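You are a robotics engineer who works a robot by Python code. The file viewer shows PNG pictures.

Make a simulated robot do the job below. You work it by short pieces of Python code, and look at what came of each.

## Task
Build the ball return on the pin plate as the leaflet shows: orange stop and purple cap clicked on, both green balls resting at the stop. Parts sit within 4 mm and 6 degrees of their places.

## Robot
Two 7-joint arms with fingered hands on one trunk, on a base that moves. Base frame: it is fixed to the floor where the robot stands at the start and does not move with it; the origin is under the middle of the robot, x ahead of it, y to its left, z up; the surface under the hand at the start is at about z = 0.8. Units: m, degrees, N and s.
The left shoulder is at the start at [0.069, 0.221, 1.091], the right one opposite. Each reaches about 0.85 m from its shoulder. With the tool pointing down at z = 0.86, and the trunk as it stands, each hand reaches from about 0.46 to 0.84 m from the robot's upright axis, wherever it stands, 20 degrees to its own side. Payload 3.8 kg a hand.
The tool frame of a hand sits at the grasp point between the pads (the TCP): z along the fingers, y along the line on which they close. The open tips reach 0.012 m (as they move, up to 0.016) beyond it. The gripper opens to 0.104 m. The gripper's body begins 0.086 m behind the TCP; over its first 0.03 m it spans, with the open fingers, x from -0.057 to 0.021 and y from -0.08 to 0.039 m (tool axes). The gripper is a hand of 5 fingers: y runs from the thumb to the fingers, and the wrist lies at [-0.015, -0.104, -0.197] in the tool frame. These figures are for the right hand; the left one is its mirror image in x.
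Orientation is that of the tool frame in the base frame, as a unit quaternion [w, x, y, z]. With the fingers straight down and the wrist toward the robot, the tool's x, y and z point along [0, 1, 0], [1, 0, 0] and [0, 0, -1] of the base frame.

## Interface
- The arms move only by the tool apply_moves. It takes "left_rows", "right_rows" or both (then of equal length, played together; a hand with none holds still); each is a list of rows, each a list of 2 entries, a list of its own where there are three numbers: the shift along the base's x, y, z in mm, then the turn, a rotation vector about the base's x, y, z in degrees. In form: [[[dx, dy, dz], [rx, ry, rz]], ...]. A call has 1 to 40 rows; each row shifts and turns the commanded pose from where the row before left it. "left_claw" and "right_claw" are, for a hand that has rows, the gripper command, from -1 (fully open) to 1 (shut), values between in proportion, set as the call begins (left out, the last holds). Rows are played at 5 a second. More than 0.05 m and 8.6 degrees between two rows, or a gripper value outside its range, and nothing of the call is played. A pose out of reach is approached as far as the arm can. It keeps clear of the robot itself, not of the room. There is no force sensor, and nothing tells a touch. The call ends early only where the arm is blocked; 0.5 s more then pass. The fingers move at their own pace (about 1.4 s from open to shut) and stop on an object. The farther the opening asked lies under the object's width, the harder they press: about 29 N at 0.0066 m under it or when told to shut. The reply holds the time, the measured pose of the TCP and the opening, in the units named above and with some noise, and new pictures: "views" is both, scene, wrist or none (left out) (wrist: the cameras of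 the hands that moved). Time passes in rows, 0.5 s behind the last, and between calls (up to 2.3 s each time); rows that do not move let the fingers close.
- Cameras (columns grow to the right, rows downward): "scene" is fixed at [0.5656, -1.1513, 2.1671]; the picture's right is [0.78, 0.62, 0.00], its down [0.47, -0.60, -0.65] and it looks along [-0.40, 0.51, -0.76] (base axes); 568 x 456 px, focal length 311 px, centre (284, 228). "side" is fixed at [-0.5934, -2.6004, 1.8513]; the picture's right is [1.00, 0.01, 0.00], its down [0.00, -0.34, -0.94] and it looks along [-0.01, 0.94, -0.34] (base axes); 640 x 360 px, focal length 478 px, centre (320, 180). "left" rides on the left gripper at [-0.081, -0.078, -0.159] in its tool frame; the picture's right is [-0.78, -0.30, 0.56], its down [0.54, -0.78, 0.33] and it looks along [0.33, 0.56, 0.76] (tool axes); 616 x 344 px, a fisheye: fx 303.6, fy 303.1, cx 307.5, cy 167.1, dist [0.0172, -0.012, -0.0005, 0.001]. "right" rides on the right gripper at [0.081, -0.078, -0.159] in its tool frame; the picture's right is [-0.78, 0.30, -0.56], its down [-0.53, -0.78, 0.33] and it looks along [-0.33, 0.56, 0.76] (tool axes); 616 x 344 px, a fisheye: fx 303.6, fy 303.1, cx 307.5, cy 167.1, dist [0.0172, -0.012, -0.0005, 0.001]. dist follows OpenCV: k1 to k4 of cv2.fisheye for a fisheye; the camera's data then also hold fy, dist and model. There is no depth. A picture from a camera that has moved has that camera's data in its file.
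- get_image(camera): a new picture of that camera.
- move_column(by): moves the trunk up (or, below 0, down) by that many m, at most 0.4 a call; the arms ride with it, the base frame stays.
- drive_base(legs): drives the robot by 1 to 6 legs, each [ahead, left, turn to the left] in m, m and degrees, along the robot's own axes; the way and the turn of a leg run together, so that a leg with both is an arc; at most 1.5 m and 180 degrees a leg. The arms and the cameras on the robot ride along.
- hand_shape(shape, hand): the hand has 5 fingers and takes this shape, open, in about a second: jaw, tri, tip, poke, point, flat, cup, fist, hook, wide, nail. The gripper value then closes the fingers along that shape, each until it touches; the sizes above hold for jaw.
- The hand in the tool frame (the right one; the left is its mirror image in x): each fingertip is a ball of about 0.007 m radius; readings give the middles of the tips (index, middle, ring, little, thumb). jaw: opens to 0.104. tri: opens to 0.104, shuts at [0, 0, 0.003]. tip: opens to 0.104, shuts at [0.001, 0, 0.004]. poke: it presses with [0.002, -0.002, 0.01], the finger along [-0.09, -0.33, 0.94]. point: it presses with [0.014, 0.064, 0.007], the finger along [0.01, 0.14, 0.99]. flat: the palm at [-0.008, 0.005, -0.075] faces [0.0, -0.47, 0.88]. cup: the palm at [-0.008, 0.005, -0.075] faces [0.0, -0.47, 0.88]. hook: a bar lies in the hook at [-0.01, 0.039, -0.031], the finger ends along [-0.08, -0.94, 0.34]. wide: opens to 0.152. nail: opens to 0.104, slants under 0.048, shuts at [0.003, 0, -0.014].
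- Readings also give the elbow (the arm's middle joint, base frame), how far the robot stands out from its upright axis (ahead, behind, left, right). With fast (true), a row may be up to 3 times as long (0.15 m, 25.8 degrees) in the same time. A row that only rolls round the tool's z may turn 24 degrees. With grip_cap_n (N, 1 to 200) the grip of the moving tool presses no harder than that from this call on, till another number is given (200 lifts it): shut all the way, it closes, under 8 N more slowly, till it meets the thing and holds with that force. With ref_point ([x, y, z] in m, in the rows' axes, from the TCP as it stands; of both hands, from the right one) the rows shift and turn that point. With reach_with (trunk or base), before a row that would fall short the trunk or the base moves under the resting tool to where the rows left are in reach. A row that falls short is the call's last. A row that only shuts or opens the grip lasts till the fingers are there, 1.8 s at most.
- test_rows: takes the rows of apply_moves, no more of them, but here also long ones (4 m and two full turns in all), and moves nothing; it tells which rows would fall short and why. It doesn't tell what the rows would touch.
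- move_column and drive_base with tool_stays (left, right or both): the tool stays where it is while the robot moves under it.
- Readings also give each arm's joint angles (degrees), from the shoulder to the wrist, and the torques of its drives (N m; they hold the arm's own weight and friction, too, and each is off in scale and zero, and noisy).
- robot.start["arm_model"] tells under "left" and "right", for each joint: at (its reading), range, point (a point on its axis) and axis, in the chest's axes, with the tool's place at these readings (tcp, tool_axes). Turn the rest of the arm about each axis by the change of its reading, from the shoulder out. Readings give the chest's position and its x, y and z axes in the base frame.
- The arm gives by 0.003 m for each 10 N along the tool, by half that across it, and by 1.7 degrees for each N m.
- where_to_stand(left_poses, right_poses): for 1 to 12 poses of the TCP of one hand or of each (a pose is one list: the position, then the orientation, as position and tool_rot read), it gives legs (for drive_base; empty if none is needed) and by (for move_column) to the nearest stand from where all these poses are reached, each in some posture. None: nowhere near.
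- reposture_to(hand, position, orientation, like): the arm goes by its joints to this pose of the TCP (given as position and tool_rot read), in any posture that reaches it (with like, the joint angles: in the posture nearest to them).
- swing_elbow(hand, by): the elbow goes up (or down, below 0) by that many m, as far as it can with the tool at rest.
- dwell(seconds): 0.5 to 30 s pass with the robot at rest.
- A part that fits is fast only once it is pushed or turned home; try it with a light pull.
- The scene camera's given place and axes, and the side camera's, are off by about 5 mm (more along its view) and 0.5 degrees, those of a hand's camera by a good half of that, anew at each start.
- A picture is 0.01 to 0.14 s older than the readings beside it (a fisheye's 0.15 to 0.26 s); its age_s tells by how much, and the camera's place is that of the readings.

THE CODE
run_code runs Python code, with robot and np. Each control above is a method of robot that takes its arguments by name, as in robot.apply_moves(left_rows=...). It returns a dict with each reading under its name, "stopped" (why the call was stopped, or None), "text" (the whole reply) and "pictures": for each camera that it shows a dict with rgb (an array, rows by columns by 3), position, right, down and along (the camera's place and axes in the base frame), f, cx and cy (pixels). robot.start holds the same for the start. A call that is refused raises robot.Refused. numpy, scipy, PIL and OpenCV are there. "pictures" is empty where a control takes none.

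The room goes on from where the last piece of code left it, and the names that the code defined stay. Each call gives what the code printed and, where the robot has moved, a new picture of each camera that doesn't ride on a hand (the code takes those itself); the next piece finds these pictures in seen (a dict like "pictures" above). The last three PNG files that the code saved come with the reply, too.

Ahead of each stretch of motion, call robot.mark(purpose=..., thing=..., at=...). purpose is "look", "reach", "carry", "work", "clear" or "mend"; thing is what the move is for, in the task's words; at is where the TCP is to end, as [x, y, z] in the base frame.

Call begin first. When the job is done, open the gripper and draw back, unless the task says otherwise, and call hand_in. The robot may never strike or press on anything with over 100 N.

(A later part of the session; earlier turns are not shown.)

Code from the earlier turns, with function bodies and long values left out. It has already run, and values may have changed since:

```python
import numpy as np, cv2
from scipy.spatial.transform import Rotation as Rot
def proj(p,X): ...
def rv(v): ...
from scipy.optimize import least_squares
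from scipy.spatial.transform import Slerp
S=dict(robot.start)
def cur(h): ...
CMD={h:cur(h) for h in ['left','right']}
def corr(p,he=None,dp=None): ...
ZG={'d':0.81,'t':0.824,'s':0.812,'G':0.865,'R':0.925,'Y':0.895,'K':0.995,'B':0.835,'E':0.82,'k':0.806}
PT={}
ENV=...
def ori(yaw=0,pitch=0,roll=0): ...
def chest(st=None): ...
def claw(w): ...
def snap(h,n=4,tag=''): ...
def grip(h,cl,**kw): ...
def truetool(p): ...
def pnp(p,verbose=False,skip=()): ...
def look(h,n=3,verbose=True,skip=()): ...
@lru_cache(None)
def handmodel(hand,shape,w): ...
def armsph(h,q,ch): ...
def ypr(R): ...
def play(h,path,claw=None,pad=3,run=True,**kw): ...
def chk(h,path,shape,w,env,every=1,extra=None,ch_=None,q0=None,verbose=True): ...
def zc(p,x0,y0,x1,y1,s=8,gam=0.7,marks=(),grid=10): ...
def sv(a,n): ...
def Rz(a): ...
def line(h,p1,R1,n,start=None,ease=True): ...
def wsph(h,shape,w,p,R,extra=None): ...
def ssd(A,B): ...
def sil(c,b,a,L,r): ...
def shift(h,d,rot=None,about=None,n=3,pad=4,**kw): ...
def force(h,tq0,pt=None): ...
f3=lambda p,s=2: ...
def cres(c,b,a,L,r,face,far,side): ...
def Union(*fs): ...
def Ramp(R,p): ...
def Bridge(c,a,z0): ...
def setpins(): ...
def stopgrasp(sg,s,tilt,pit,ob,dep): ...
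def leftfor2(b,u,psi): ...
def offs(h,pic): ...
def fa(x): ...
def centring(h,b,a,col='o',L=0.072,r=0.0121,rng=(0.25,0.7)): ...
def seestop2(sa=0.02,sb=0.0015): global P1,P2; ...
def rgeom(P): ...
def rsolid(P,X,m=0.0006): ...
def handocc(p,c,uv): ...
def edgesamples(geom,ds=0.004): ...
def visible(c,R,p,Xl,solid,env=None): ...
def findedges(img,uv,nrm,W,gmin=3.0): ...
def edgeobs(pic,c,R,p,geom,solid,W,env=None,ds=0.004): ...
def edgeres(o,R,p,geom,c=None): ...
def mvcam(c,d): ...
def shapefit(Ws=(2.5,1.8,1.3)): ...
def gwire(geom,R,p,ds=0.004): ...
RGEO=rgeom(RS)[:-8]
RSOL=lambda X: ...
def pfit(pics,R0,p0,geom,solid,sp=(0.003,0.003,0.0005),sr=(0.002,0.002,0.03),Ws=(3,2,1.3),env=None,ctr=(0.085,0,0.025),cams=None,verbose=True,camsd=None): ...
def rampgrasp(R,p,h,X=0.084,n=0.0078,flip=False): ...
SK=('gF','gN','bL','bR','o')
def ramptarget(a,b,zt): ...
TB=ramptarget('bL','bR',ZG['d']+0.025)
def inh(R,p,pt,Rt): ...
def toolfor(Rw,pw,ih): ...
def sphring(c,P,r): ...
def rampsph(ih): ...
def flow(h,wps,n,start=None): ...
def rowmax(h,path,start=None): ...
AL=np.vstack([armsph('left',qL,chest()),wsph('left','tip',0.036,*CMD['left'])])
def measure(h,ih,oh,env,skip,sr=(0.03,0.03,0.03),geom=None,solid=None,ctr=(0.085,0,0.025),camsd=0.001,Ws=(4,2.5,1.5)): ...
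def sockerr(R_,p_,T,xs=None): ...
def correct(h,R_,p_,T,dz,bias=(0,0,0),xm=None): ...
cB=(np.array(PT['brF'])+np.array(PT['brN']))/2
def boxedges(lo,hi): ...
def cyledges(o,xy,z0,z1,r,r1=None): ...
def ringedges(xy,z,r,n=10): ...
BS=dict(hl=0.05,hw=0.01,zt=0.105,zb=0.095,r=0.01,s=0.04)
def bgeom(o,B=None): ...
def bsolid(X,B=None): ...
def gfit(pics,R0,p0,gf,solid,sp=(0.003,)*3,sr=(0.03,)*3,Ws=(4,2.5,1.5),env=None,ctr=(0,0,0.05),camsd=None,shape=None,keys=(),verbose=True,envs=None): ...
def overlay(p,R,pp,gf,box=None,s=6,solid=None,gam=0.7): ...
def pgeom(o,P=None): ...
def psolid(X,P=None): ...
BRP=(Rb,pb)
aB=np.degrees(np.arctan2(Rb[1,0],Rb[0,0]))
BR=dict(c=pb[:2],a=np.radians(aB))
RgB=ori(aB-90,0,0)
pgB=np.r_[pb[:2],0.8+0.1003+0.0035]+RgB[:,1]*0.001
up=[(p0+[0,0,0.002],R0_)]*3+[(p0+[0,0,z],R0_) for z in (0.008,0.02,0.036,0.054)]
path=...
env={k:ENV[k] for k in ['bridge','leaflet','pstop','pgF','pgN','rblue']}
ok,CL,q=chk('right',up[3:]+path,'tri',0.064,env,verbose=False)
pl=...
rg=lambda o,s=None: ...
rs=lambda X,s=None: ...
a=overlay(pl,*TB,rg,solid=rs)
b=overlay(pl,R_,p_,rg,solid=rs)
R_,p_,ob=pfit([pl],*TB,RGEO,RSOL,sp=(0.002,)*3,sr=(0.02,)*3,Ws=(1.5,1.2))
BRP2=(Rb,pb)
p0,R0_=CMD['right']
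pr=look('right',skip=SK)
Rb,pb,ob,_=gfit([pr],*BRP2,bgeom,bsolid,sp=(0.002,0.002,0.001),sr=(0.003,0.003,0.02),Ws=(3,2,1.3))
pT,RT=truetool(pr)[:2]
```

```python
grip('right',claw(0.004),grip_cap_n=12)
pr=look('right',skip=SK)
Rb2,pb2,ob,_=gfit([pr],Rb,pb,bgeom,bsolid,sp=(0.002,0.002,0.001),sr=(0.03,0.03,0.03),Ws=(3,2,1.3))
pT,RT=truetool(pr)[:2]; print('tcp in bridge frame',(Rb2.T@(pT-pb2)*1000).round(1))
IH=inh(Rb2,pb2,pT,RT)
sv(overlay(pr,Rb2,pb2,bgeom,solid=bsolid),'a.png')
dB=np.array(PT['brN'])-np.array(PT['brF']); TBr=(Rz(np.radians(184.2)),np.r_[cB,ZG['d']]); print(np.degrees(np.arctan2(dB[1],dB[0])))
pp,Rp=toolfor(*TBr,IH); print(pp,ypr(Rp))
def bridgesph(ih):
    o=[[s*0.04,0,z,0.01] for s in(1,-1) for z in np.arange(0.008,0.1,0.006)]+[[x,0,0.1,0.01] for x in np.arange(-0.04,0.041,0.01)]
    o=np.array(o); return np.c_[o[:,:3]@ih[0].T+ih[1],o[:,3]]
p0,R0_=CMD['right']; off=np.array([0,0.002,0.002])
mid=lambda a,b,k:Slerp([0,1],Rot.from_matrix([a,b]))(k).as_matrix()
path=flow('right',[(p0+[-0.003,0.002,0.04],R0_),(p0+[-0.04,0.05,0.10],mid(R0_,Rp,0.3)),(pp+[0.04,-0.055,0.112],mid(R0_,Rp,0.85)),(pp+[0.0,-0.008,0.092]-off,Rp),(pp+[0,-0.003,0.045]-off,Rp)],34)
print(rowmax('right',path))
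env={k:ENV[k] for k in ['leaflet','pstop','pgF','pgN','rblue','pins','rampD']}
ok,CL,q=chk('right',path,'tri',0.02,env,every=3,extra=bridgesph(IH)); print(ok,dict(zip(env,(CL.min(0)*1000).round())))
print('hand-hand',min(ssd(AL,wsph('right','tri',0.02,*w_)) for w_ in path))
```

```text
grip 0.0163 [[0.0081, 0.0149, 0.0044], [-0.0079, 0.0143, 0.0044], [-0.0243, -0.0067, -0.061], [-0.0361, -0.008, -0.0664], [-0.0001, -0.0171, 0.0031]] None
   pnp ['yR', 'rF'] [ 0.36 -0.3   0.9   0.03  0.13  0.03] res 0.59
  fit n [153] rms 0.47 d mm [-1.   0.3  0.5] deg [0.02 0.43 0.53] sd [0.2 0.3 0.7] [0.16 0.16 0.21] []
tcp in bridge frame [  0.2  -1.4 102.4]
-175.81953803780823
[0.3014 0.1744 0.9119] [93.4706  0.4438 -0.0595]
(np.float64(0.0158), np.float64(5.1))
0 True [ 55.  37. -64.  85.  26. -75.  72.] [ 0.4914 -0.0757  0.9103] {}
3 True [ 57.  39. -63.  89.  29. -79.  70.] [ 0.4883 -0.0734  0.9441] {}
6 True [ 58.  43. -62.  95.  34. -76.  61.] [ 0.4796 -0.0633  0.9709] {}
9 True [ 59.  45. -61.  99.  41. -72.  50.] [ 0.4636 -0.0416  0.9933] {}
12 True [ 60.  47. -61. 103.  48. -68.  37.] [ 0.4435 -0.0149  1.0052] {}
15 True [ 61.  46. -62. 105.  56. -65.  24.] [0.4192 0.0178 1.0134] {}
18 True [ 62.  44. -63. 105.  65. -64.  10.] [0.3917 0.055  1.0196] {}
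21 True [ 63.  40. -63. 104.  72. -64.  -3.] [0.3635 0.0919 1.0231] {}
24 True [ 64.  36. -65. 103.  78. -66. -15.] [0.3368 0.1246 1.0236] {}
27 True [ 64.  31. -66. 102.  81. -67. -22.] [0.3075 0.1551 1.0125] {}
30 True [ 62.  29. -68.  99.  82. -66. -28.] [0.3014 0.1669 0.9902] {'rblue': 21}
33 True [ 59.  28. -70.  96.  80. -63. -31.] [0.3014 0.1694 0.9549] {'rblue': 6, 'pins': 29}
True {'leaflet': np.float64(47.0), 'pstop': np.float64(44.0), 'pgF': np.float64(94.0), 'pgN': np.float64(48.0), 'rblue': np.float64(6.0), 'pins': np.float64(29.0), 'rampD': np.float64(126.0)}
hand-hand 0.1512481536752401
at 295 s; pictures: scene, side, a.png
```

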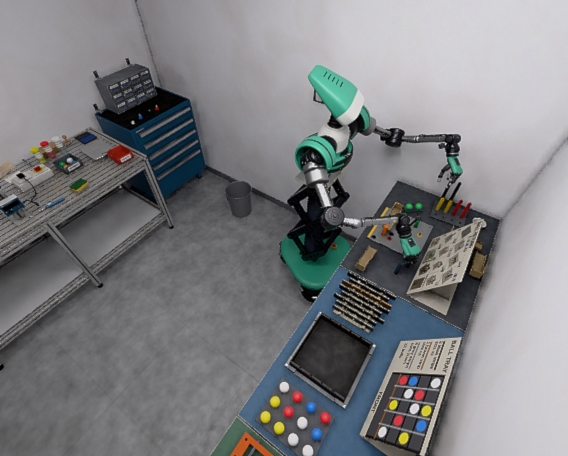

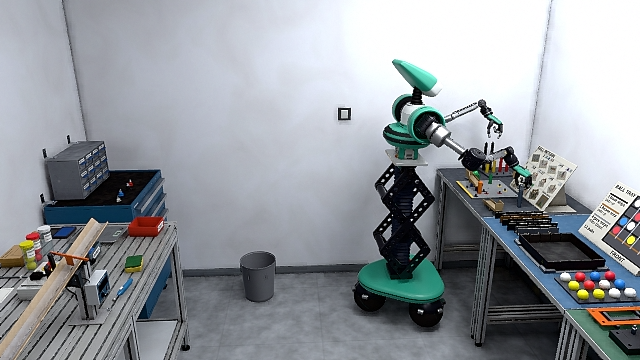

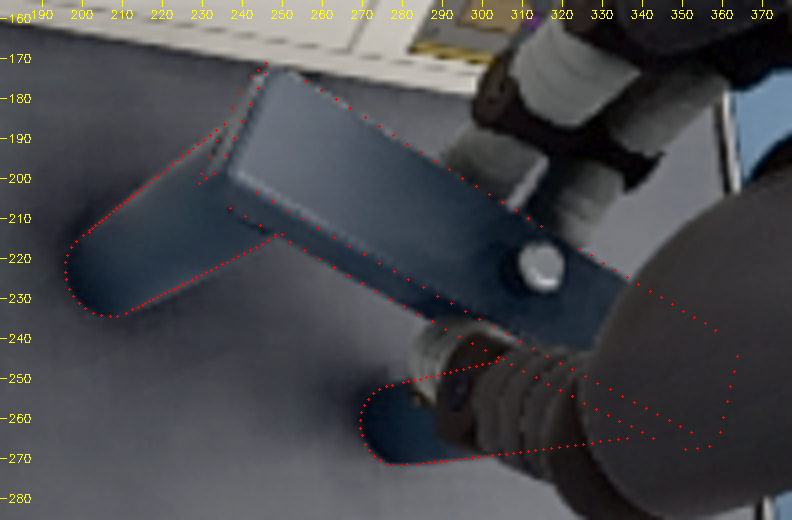

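```python
path=flow('right',[(p0+[-0.003,0.002,0.04],R0_),(p0+[-0.04,0.05,0.09],mid(R0_,Rp,0.3)),(pp+[0.04,-0.055,0.10],mid(R0_,Rp,0.85)),(pp+[0.002,-0.012,0.088]-off,Rp),(pp+[0,-0.003,0.068]-off,Rp)],30)
ok,CL,q=chk('right',path,'tri',0.02,env,verbose=False,extra=bridgesph(IH)); print(ok,dict(zip(env,(CL.min(0)*1000).round())),rowmax('right',path))
def gmeasure(h,ih,oh,gf,solid,envs=None,skip=SK,sr=(0.03,)*3,sp=(0.003,)*3,ctr=(0,0,0.05),camsd=0.0007,Ws=(3,2,1.3)):
    a=look(h,skip=skip); ps=[a]
    if oh: ps.append(look(oh,skip=skip))
    pT,RT=truetool(a)[:2]
    R_,p_,ob,_=gfit(ps,RT@ih[0],pT+RT@ih[1],gf,solid,sp=sp,sr=sr,Ws=Ws,envs=envs,camsd=camsd if oh else None,ctr=ctr)
    return R_,p_,ps,pT,RT
def handsdf(h,shape,w):
    pT,RT=cur(h); A=np.vstack([wsph(h,shape,w,pT,RT),armsph(h,np.array(S[h+'_joint angles']),chest())])
    from scipy.spatial import cKDTree
    tr=cKDTree(A[:,:3])
    def f(P):
        d,i=tr.query(P,k=6); return (d-A[i,3]).min(1)
    return f
if ok and CL.min()>0.01:
    robot.mark(purpose='carry',thing='bridge onto its pins',at=pp.tolist())
    play('right',path,pad=4)
    hs_=handsdf('right','tri',0.02)
    R_,p_,ps,pT,RT=gmeasure('right',IH,'left',bgeom,bsolid,envs=[[hs_,ENV['rblue']],[hs_,ENV['rblue'],ENV['pgN']]])
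    sockerr(R_,p_,TBr,(0.04,-0.04))
    sv(overlay(ps[0],R_,p_,bgeom,solid=bsolid),'a.png'); sv(overlay(ps[1],R_,p_,bgeom,solid=bsolid),'b.png'); sv(f3(ps[0],2),'c.png')
```

```text
True {'leaflet': np.float64(47.0), 'pstop': np.float64(34.0), 'pgF': np.float64(96.0), 'pgN': np.float64(52.0), 'rblue': np.float64(13.0), 'pins': np.float64(52.0), 'rampD': np.float64(126.0)} (np.float64(0.0168), np.float64(5.6))
right t 301.7 pos [0.3006 0.1724 0.9784] err mm [-0.8  3.   0.5] rot err [-0.1  0.3 -0.1] w 0.0149 q [61.6, 27.7, -69.2, 97.8, 80.9, -64.9, -28.0] elbow [0.1757, -0.2257, 1.1403] tq [18.03, -2.14, 7.09, 3.32, 0.51, 1.0, -0.28] stopped None
   pnp ['yL'] [ 0.38 -0.53  0.17  0.14  0.07 -0.04] res 0.63
   pnp ['yL', 'yR', 'rF', 'rN', 'kI'] [-0.05  0.11 -0.04 -0.02 -0.01  0.03] res 0.32
  fit n [0, 89] rms 0.31 d mm [0.2 0.4 0.1] deg [0.17 0.32 0.04] sd [0.7 0.9 1.2] [0.53 0.29 0.32] [-0. -0. -0.]
  socket errors mm [[-1.9, -1.8, 67.4], [-1.9, -1.9, 66.7]] rot deg (base) [-0.03  0.51 -0.04]
at 302 s; pictures: scene, side, a.png, b.png, c.png
```

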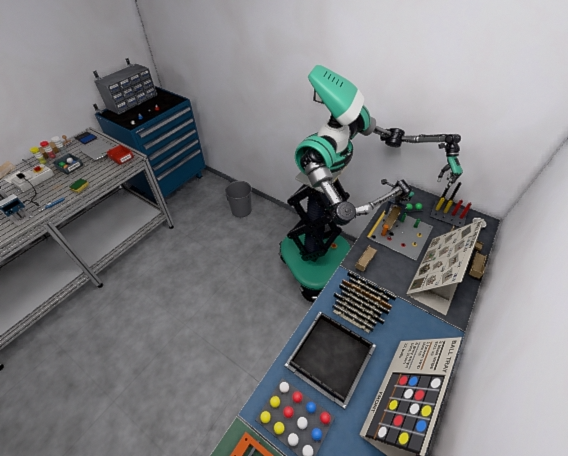

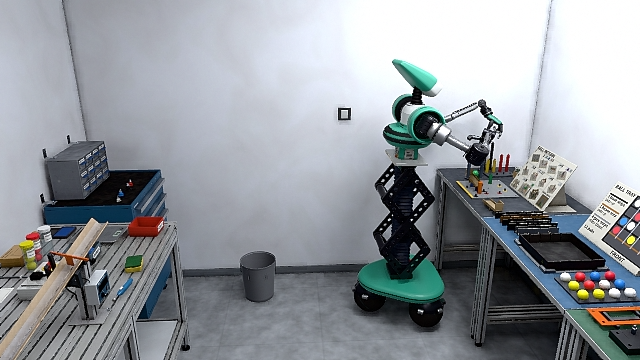

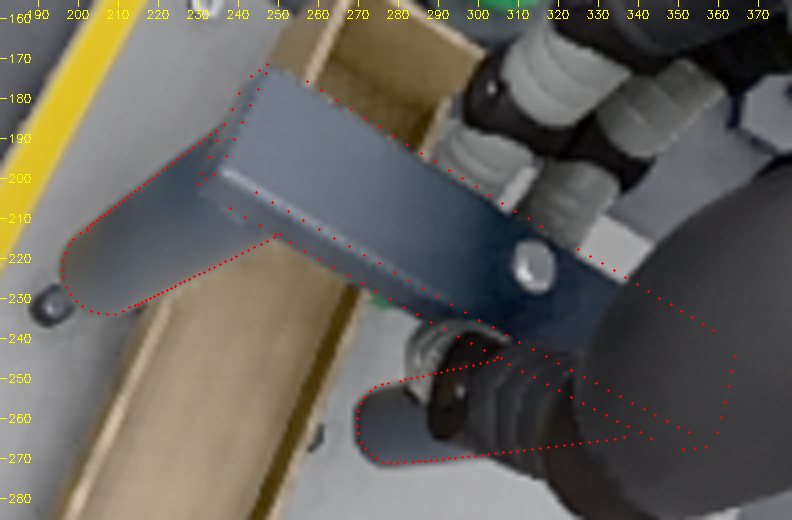

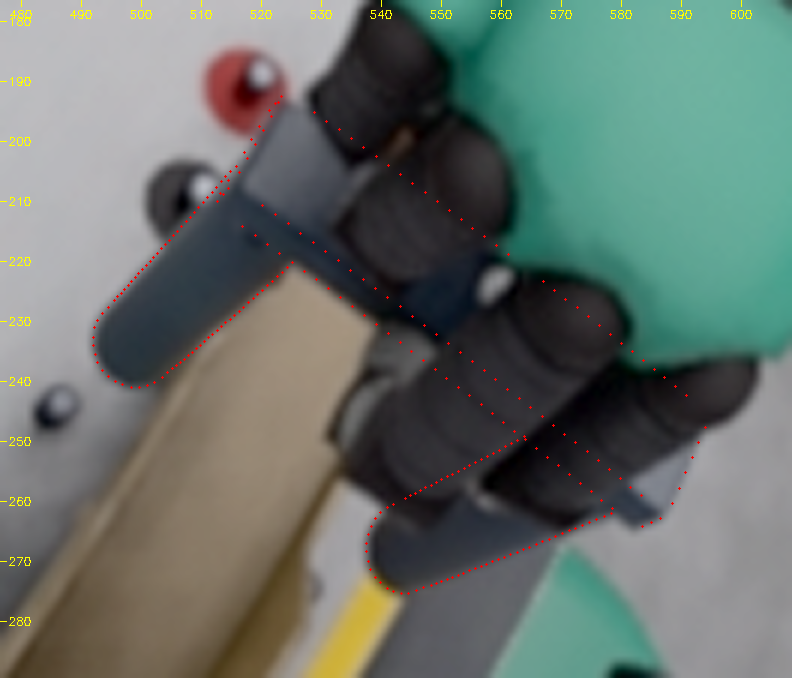

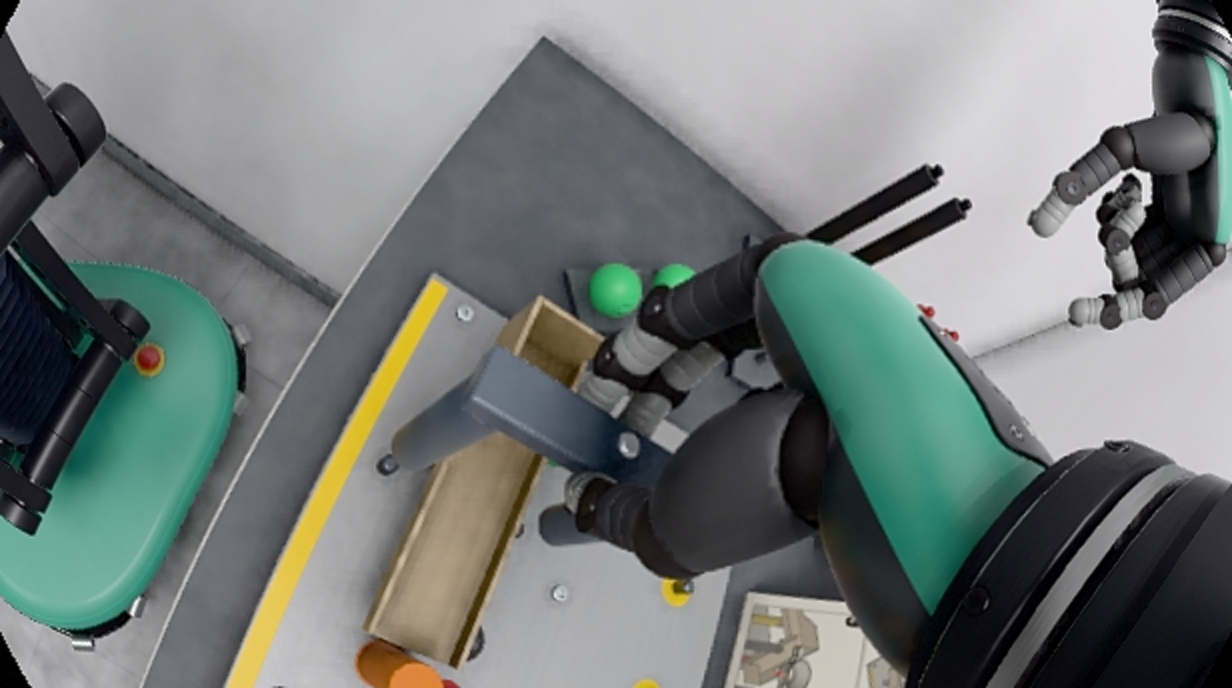

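```python
from scipy.spatial import cKDTree
def handsdf(h,shape,w,own=False,extra=None):
    pT,RT=cur(h); hm=np.array(handmodel(h,shape,round(w,3)))
    if own: hm=hm[hm[:,2]>-0.105]
    A=np.c_[hm[:,:3]@RT.T+pT,hm[:,3]]
    if not own: A=np.vstack([A,armsph(h,np.array(S[h+'_joint angles']),chest())])
    if extra is not None: A=np.vstack([A,np.c_[extra[:,:3]@RT.T+pT,extra[:,3]]])
    tr=cKDTree(A[:,:3])
    def f(P):
        d,i=tr.query(P,k=6); return (d-A[i,3]).min(1)
    return f
REFS={'rblue':(TB[0],TB[1],rg,rs)}
def epnp(p,skip,env,refs=None,verbose=True,we=0.5):
    """per-picture correction from rings plus edges of seated parts"""
    refs=REFS if refs is None else refs
    ob=pnp(p,False,skip); X=np.array([[*PT[o[0]],ZG['d']] for o in ob]).reshape(-1,3); uv=np.array([o[1] for o in ob]).reshape(-1,2); sg=np.array([o[2] for o in ob])[:,None]
    for W in (2,1.3):
        c=corr(p); E=[]
        for n,(R,pp_,gf,so) in refs.items():
            g=gf(R.T@(c['position']-pp_),None); o=edgeobs(p,c,R,pp_,g,so,W,list(env)+[ENV[k] for k in refs if k!=n])
            if o is not None and len(o['I'])>5: E.append((o,R,pp_,g))
        def f(d):
            c=corr(p,dp=d)
            return np.concatenate([((proj(c,X)-uv)/sg).ravel() if len(X) else [],d/[0.8,0.8,0.8,0.12,0.12,0.12]]+[edgeres(o,R,pp_,g,c)/0.7*we for o,R,pp_,g in E])
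        s=least_squares(f,p['dp'],loss='soft_l1',f_scale=1.0); p['dp']=s.x
    if verbose: print('   epnp',p['hand'],[o[0] for o in ob],[len(e[0]['I']) for e in E],p['dp'].round(2),'res %.2f'%np.sqrt(np.mean(s.fun**2)))
def gmeasure(h,shape,w,ih,sph,oh,gf,solid,env=(),skip=SK,sr=(0.03,)*3,sp=(0.003,)*3,ctr=(0,0,0.05),camsd=0.0007,Ws=(3,2,1.3),n=3):
    a=snap(h,n); ps=[a]; env=list(env)
    epnp(a,skip,[handsdf(h,shape,w,True,sph)]+env)
    if oh: ps.append(snap(oh,n)); epnp(ps[1],skip,[handsdf(h,shape,w,False,sph)]+env)
    pT,RT=truetool(a)[:2]; ev=env+[ENV[k] for k in REFS]
    R_,p_,ob,_=gfit(ps,RT@ih[0],pT+RT@ih[1],gf,solid,sp=sp,sr=sr,Ws=Ws,envs=[[handsdf(h,shape,w,True)]+ev,[handsdf(h,shape,w)]+ev],camsd=camsd if oh else None,ctr=ctr)
    return R_,p_,ps,pT,RT
R_,p_,ps,pT,RT=gmeasure('right','tri',0.02,IH,bridgesph(IH),'left',bgeom,bsolid,env=[ENV['pgN'],ENV['pstop']])
sockerr(R_,p_,TBr,(0.04,-0.04)); print(offs('right',ps[0])[0]*1000)
c=corr(ps[0]); a=overlay(ps[0],R_,p_,bgeom,solid=bsolid); sv(a,'a.png')
sv(overlay(ps[0],*TB,rg,solid=rs),'b.png')
```

```text
epnp right ['yL'] [209] [ 0.18 -0.2   0.87  0.1   0.07 -0.08] res 0.22
   epnp left ['yL', 'yR', 'rF', 'rN', 'kI'] [156] [-0.32  0.26  0.57  0.03  0.04  0.08] res 0.43
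  fit n [160, 84] rms 0.33 d mm [-0.3 -0.7  0.2] deg [-0.07  0.52 -0.31] sd [0.1 0.2 0.6] [0.14 0.1  0.16] [-0.4 -1.2  0.3]
  socket errors mm [[-2.3, -3.0, 66.9], [-2.3, -3.5, 65.9]] rot deg (base) [-0.31  0.68 -0.39]
[-1.2174  2.9622  0.1987]
at 302 s; pictures: a.png, b.png
```

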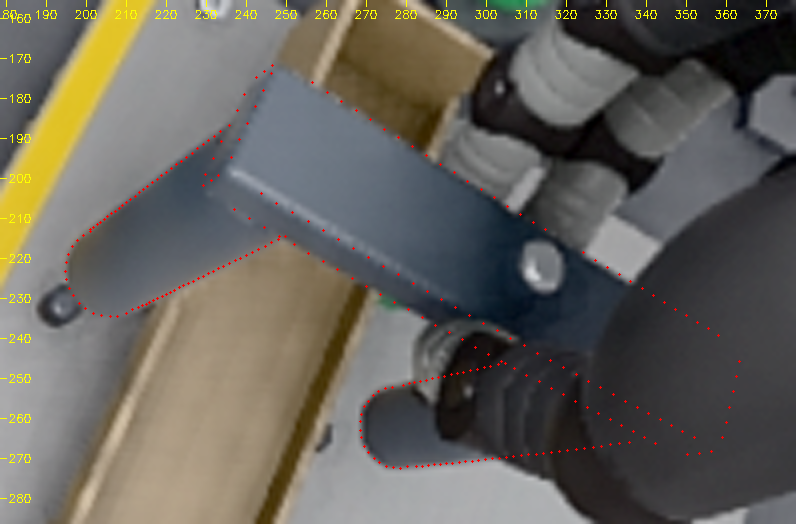

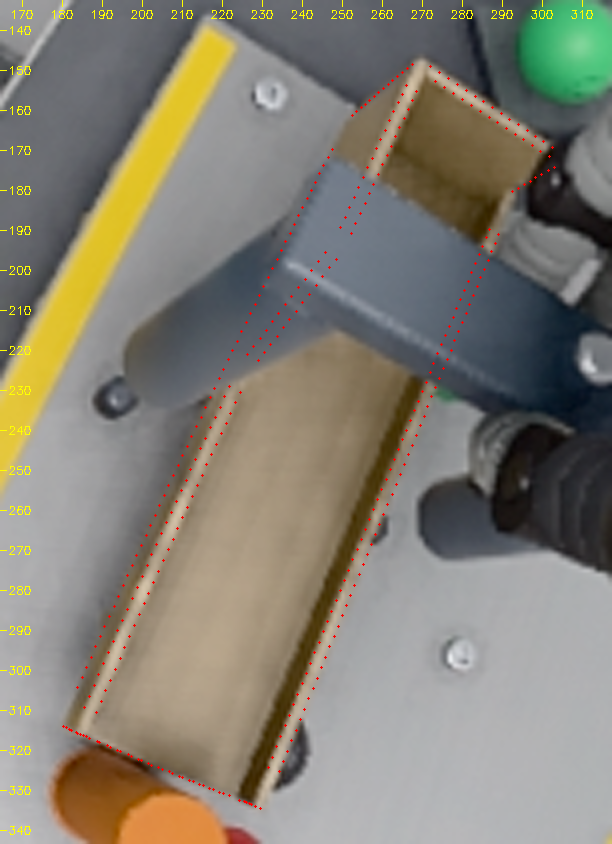

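```python
def pintile(p,n,z=None):
    c=corr(p); b=np.r_[PT[n],ZG['d'] if z is None else z]; uv=proj(c,b+[0,0,0.006]).astype(int)
    W=gwire(np.array(cyledges(c['position']-b,np.zeros(2),0,0.0107,0.0045)+ringedges(np.zeros(2),0.012,0.0032,6)+ringedges(np.zeros(2),0,0.0045,6)),np.eye(3),b,0.003)
    if 15<=uv[0]<600 and 15<=uv[1]<329: return zc(p,uv[0]-15,uv[1]-15,uv[0]+15,uv[1]+15,10,marks=[(proj(c,W),(255,0,0))],grid=0)
    return np.zeros((300,300,3),np.uint8)
t1=np.hstack([pintile(ps[0],'brN'),pintile(ps[0],'brF'),pintile(ps[1],'brF')])
IH=inh(R_,p_,pT,RT)
p1,R1=correct('right',R_,p_,TBr,0.018,bias=(-0.001,0,0))
path=flow('right',[(p1+[0.0005,-0.001,0.035],R1),(p1,R1)],9)
play('right',path,pad=4)
R_,p_,ps,pT,RT=gmeasure('right','tri',0.02,IH,bridgesph(IH),'left',bgeom,bsolid,env=[ENV['pgN'],ENV['pstop']])
sockerr(R_,p_,TBr,(0.04,-0.04))
sv(np.vstack([t1,np.hstack([pintile(ps[0],'brN'),pintile(ps[0],'brF'),pintile(ps[1],'brF')])]),'c.png')
sv(overlay(ps[0],R_,p_,bgeom,solid=bsolid),'a.png'); sv(overlay(ps[1],R_,p_,bgeom,solid=bsolid),'b.png')
```

```text
right t 304.5 pos [0.3018 0.1753 0.9303] err mm [0.3 3.2 0.8] rot err [ 0.1  0.3 -0.1] w 0.0159 q [57.3, 26.7, -71.1, 94.3, 78.3, -60.2, -32.4] elbow [0.1657, -0.2222, 1.1204] tq [17.25, -3.0, 6.65, 3.62, 0.47, 1.03, -0.35] stopped None
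   epnp right ['yL'] [180] [-0.02 -0.08  1.23  0.05  0.03 -0.11] res 0.23
   epnp left ['yL', 'yR', 'rF', 'rN', 'kI'] [134] [-0.36  0.42  0.75  0.03  0.04  0.09] res 0.36
  fit n [146, 57] rms 0.34 d mm [ 0.9 -0.  -0. ] deg [ 0.07 -0.97 -1.97] sd [0.2 0.3 0.7] [0.18 0.13 0.19] [-0.3 -1.   0.4]
  socket errors mm [[1.2, 3.0, 18.1], [1.3, 0.4, 19.5]] rot deg (base) [ 0.45 -1.   -1.87]
at 305 s; pictures: scene, side, c.png, a.png, b.png
```

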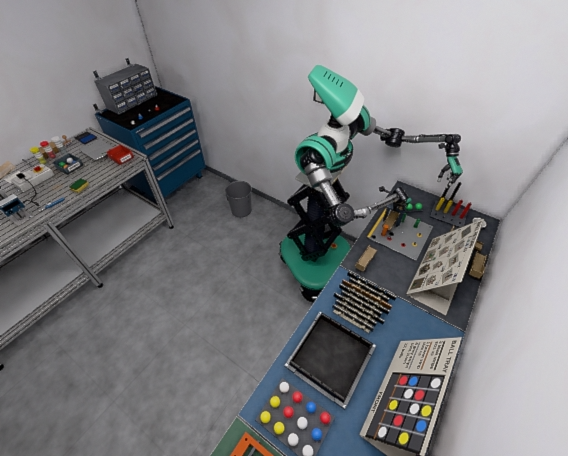

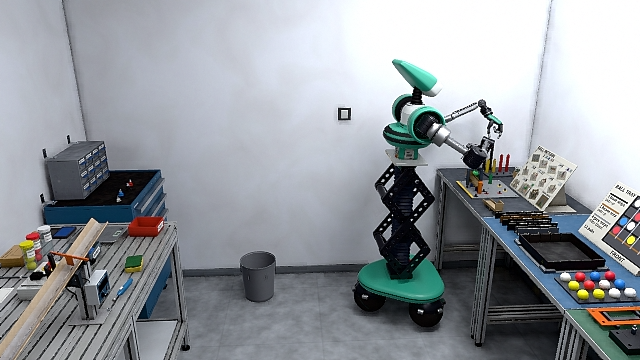

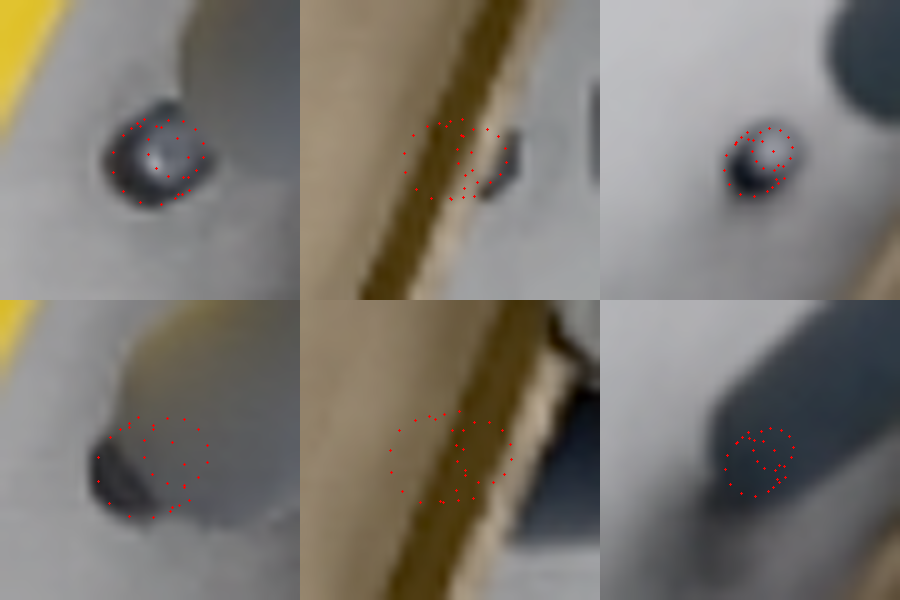

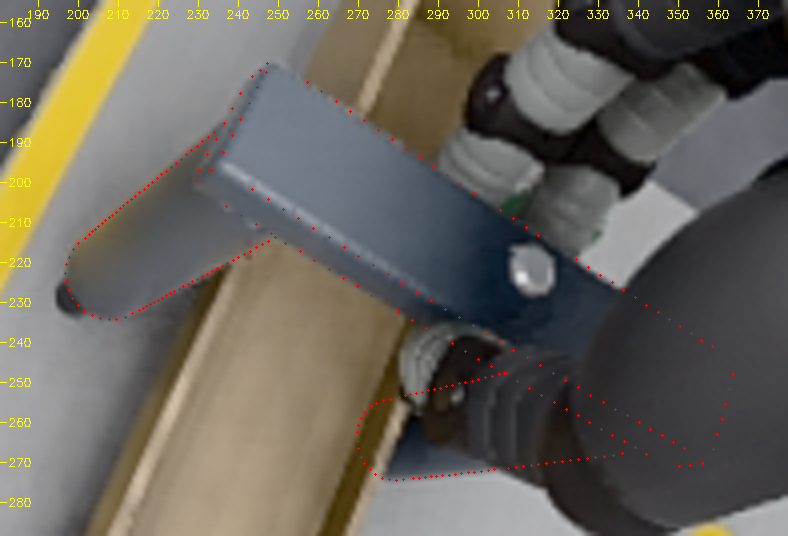

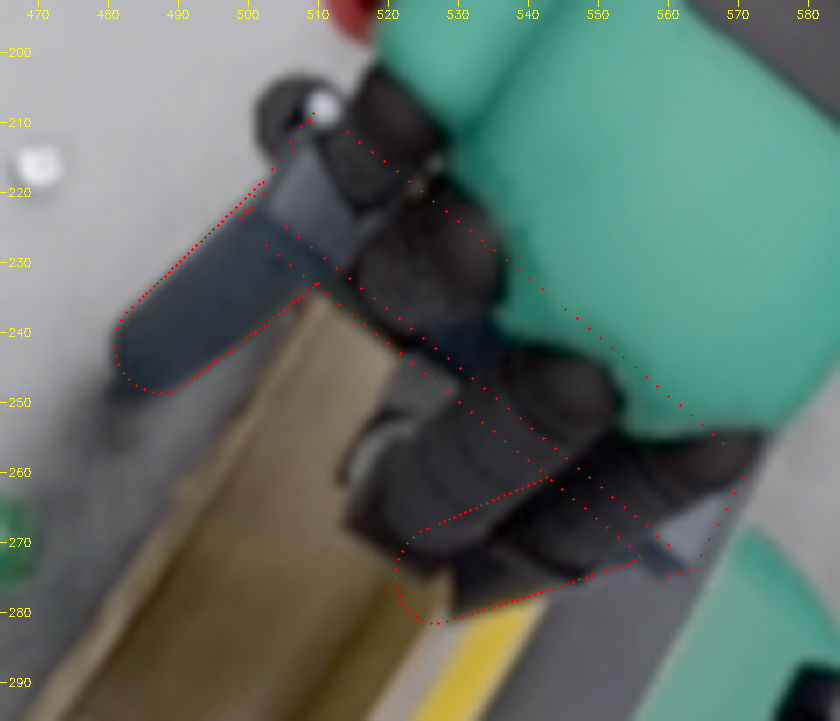

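```python
print(S['right_fingertips'])
IH=inh(R_,p_,pT,RT)
p1,R1=correct('right',R_,p_,TBr,0.0135,bias=(0.0005,0.0004,0))
play('right',line('right',p1,R1,3,ease=False),pad=3)
tq0=np.array(S['right_joint torques']); print(S['right_fingertips'])
R_,p_,ps,pT,RT=gmeasure('right','tri',0.02,IH,bridgesph(IH),'left',bgeom,bsolid,env=[ENV['pgN'],ENV['pstop']])
e=sockerr(R_,p_,TBr,(0.04,-0.04))
sv(overlay(ps[0],R_,p_,bgeom,solid=bsolid),'a.png'); sv(overlay(ps[1],R_,p_,bgeom,solid=bsolid),'b.png')
```

```text
[[0.009, 0.0144, 0.0037], [-0.0098, 0.014, 0.0029], [-0.025, -0.0039, -0.0651], [-0.0371, -0.0058, -0.0713], [0.0022, -0.0175, 0.0034]]
right t 305.8 pos [0.3027 0.175  0.926 ] err mm [0.2 3.5 1.7] rot err [-0.1  0.2 -0.2] w 0.016 q [57.5, 25.7, -71.2, 92.1, 80.1, -61.5, -35.2] elbow [0.1647, -0.2132, 1.1194] tq [18.07, -1.97, 6.8, 3.72, 0.57, 0.97, -0.27] stopped None
[[0.009, 0.0144, 0.0037], [-0.0082, 0.0138, 0.0037], [-0.025, -0.0039, -0.0651], [-0.0371, -0.0058, -0.0713], [0.001, -0.0173, 0.0023]]
   epnp right ['yL'] [181] [ 0.11 -0.28  0.74  0.09 -0.02  0.02] res 0.27
   epnp left ['yL', 'yR', 'rF'] [126] [-0.22  0.36  0.67  0.03  0.03  0.09] res 0.37
  fit n [149, 42] rms 0.38 d mm [ 0.1  0.3 -0. ] deg [0.12 0.26 1.84] sd [0.1 0.3 0.8] [0.17 0.12 0.19] [-1.  -1.3  0.5]
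  socket errors mm [[0.1, -1.3, 15.3], [-0.1, 1.0, 14.8]] rot deg (base) [-0.11  0.35  1.64]
at 306 s; pictures: scene, side, a.png, b.png
```

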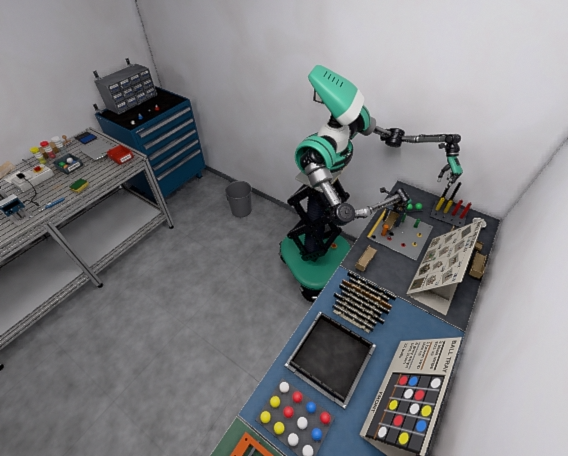

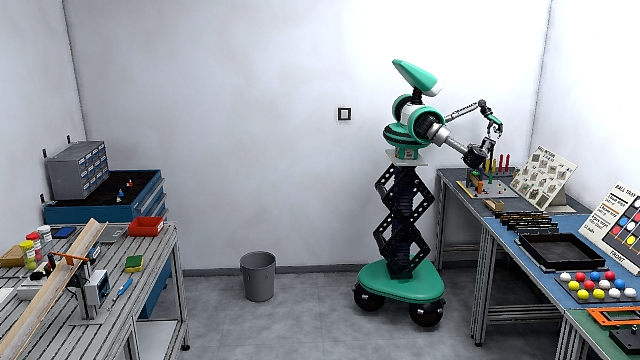

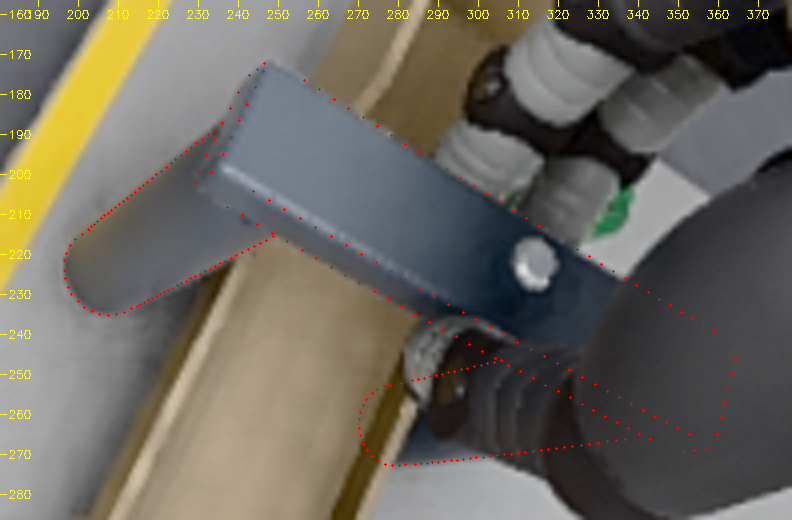

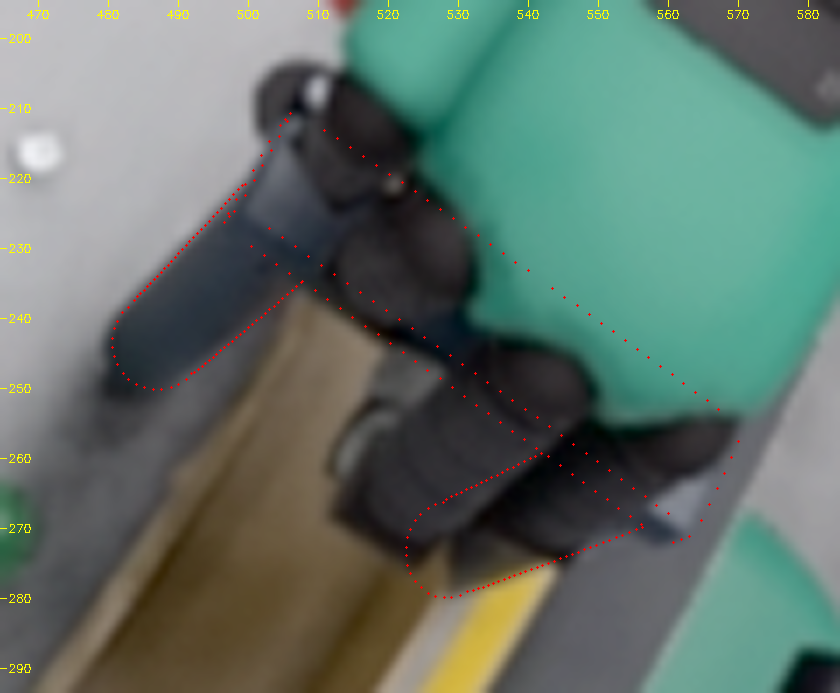

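```python
IH=inh(R_,p_,pT,RT)
shift('right',[0,0,-0.007],rot=rv([0,-0.2,-0.9]),about=p_,n=4,pad=3)
print('F',force('right',tq0),S['right_fingertips'])
R_,p_,ps,pT,RT=gmeasure('right','tri',0.02,IH,bridgesph(IH),'left',bgeom,bsolid,env=[ENV['pgN'],ENV['pstop']])
e=sockerr(R_,p_,TBr,(0.04,-0.04))
sv(overlay(ps[0],R_,p_,bgeom,solid=bsolid),'a.png'); sv(overlay(ps[1],R_,p_,bgeom,solid=bsolid),'b.png')
```

```text
right t 307.3 pos [0.3016 0.1738 0.9196] err mm [-0.6  2.3  2.3] rot err [-0.1  0.5 -0. ] w 0.016 q [57.7, 26.0, -72.4, 91.9, 80.2, -60.2, -34.8] elbow [0.1666, -0.2197, 1.1237] tq [17.8, -2.73, 6.75, 3.59, 0.53, 0.93, -0.31] stopped None
F [ 0.  -0.5  0.8] [[0.009, 0.0144, 0.0037], [-0.0082, 0.0138, 0.0037], [-0.025, -0.0039, -0.0651], [-0.0371, -0.0058, -0.0713], [0.001, -0.0173, 0.0023]]
   epnp right ['yL'] [178] [-0.31 -0.92  0.18  0.2   0.12 -0.23] res 0.31
   epnp left ['yL', 'yR', 'rF'] [120] [-0.26  0.4   0.48  0.03  0.03  0.09] res 0.40
  fit n [147, 45] rms 0.33 d mm [-0.6 -0.2  0.4] deg [-0.04  0.7  -0.24] sd [0.1 0.3 0.8] [0.17 0.12 0.2 ] [-0.4 -1.1  0.4]
  socket errors mm [[-0.7, -1.4, 8.3], [-0.9, -0.1, 7.0]] rot deg (base) [-0.13  0.88  0.93]
at 307 s; pictures: scene, side, a.png, b.png
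```

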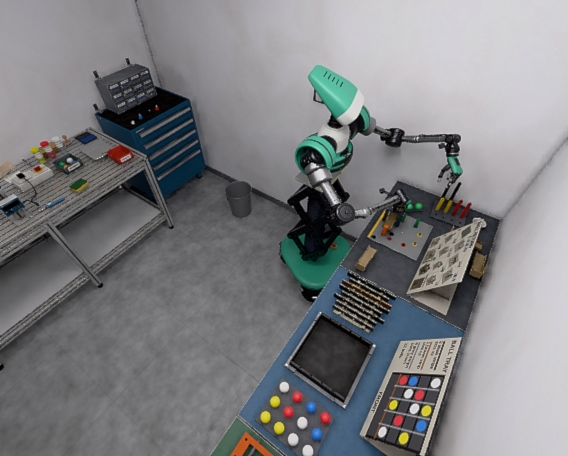

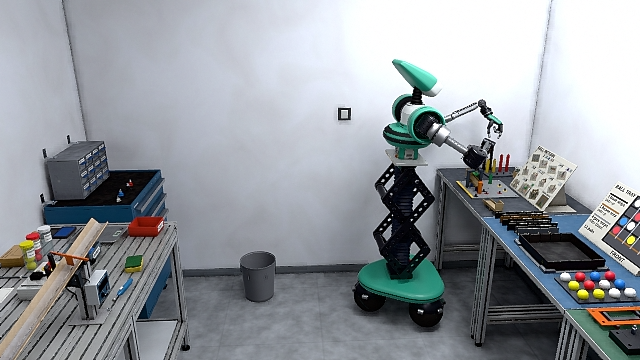

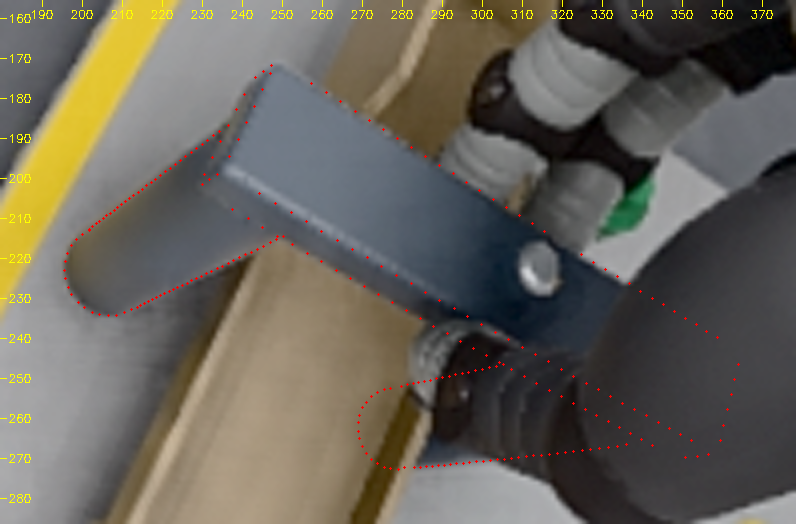

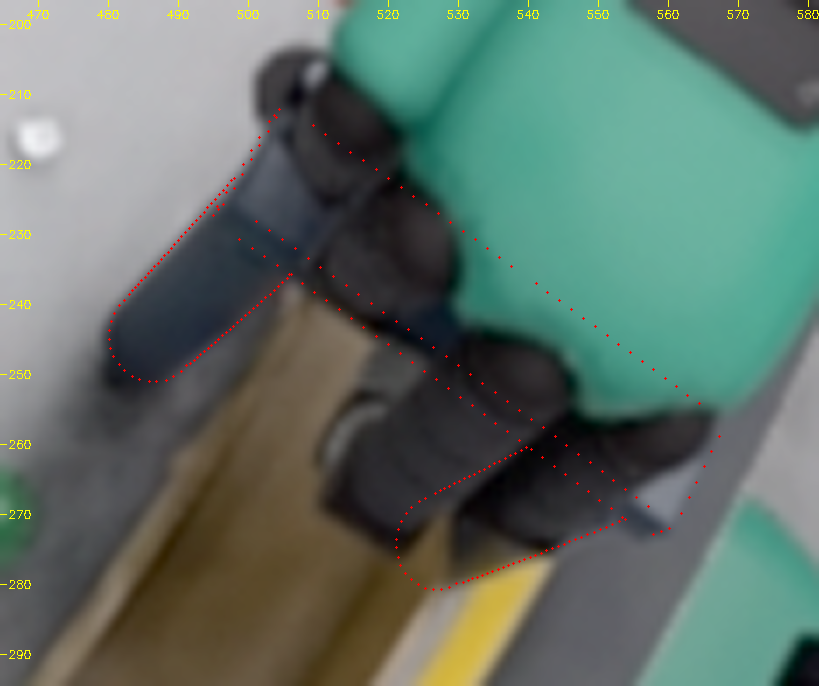

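```python
IH=inh(R_,p_,pT,RT)
robot.mark(purpose='work',thing='press the bridge home',at=(CMD['right'][0]-[0,0,0.0105]).tolist())
shift('right',[0.0,0.0003,-0.0105],n=5,pad=3)
print('F',force('right',tq0),S['right_fingertips'])
R_,p_,ps,pT,RT=gmeasure('right','tri',0.02,IH,bridgesph(IH),'left',bgeom,bsolid,env=[ENV['pgN'],ENV['pstop']])
e=sockerr(R_,p_,TBr,(0.04,-0.04))
sv(overlay(ps[0],R_,p_,bgeom,solid=bsolid),'a.png'); sv(overlay(ps[1],R_,p_,bgeom,solid=bsolid),'b.png')
```

```text
right t 309.0 pos [0.301  0.174  0.9114] err mm [-1.2  2.2  4.6] rot err [0.  0.4 0.1] w 0.0157 q [57.0, 25.6, -72.6, 91.1, 79.8, -59.5, -35.5] elbow [0.1633, -0.2163, 1.1182] tq [15.5, -1.37, 5.02, 2.06, -0.15, 0.82, -0.43] stopped None
F [-1.7 -1.5  7.4] [[0.009, 0.0144, 0.0037], [-0.0082, 0.0138, 0.0037], [-0.025, -0.0039, -0.0651], [-0.0371, -0.0058, -0.0713], [0.001, -0.0173, 0.0023]]
   epnp right ['yL'] [177] [-0.21  0.88  0.16 -0.02  0.06 -0.15] res 0.25
   epnp left ['yL', 'yR', 'rF'] [123] [ 0.11 -0.09  0.45  0.03  0.01 -0.04] res 0.36
  fit n [143, 44] rms 0.40 d mm [ 0.4 -0.9  1.2] deg [-0.55 -0.48 -0.23] sd [0.1 0.3 0.8] [0.17 0.12 0.22] [-0.7 -1.9  0.5]
  socket errors mm [[-0.6, -1.2, 1.2], [-0.7, -0.2, 0.7]] rot deg (base) [-0.56  0.3   0.7 ]
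at 309 s; pictures: scene, side, a.png, b.png
```

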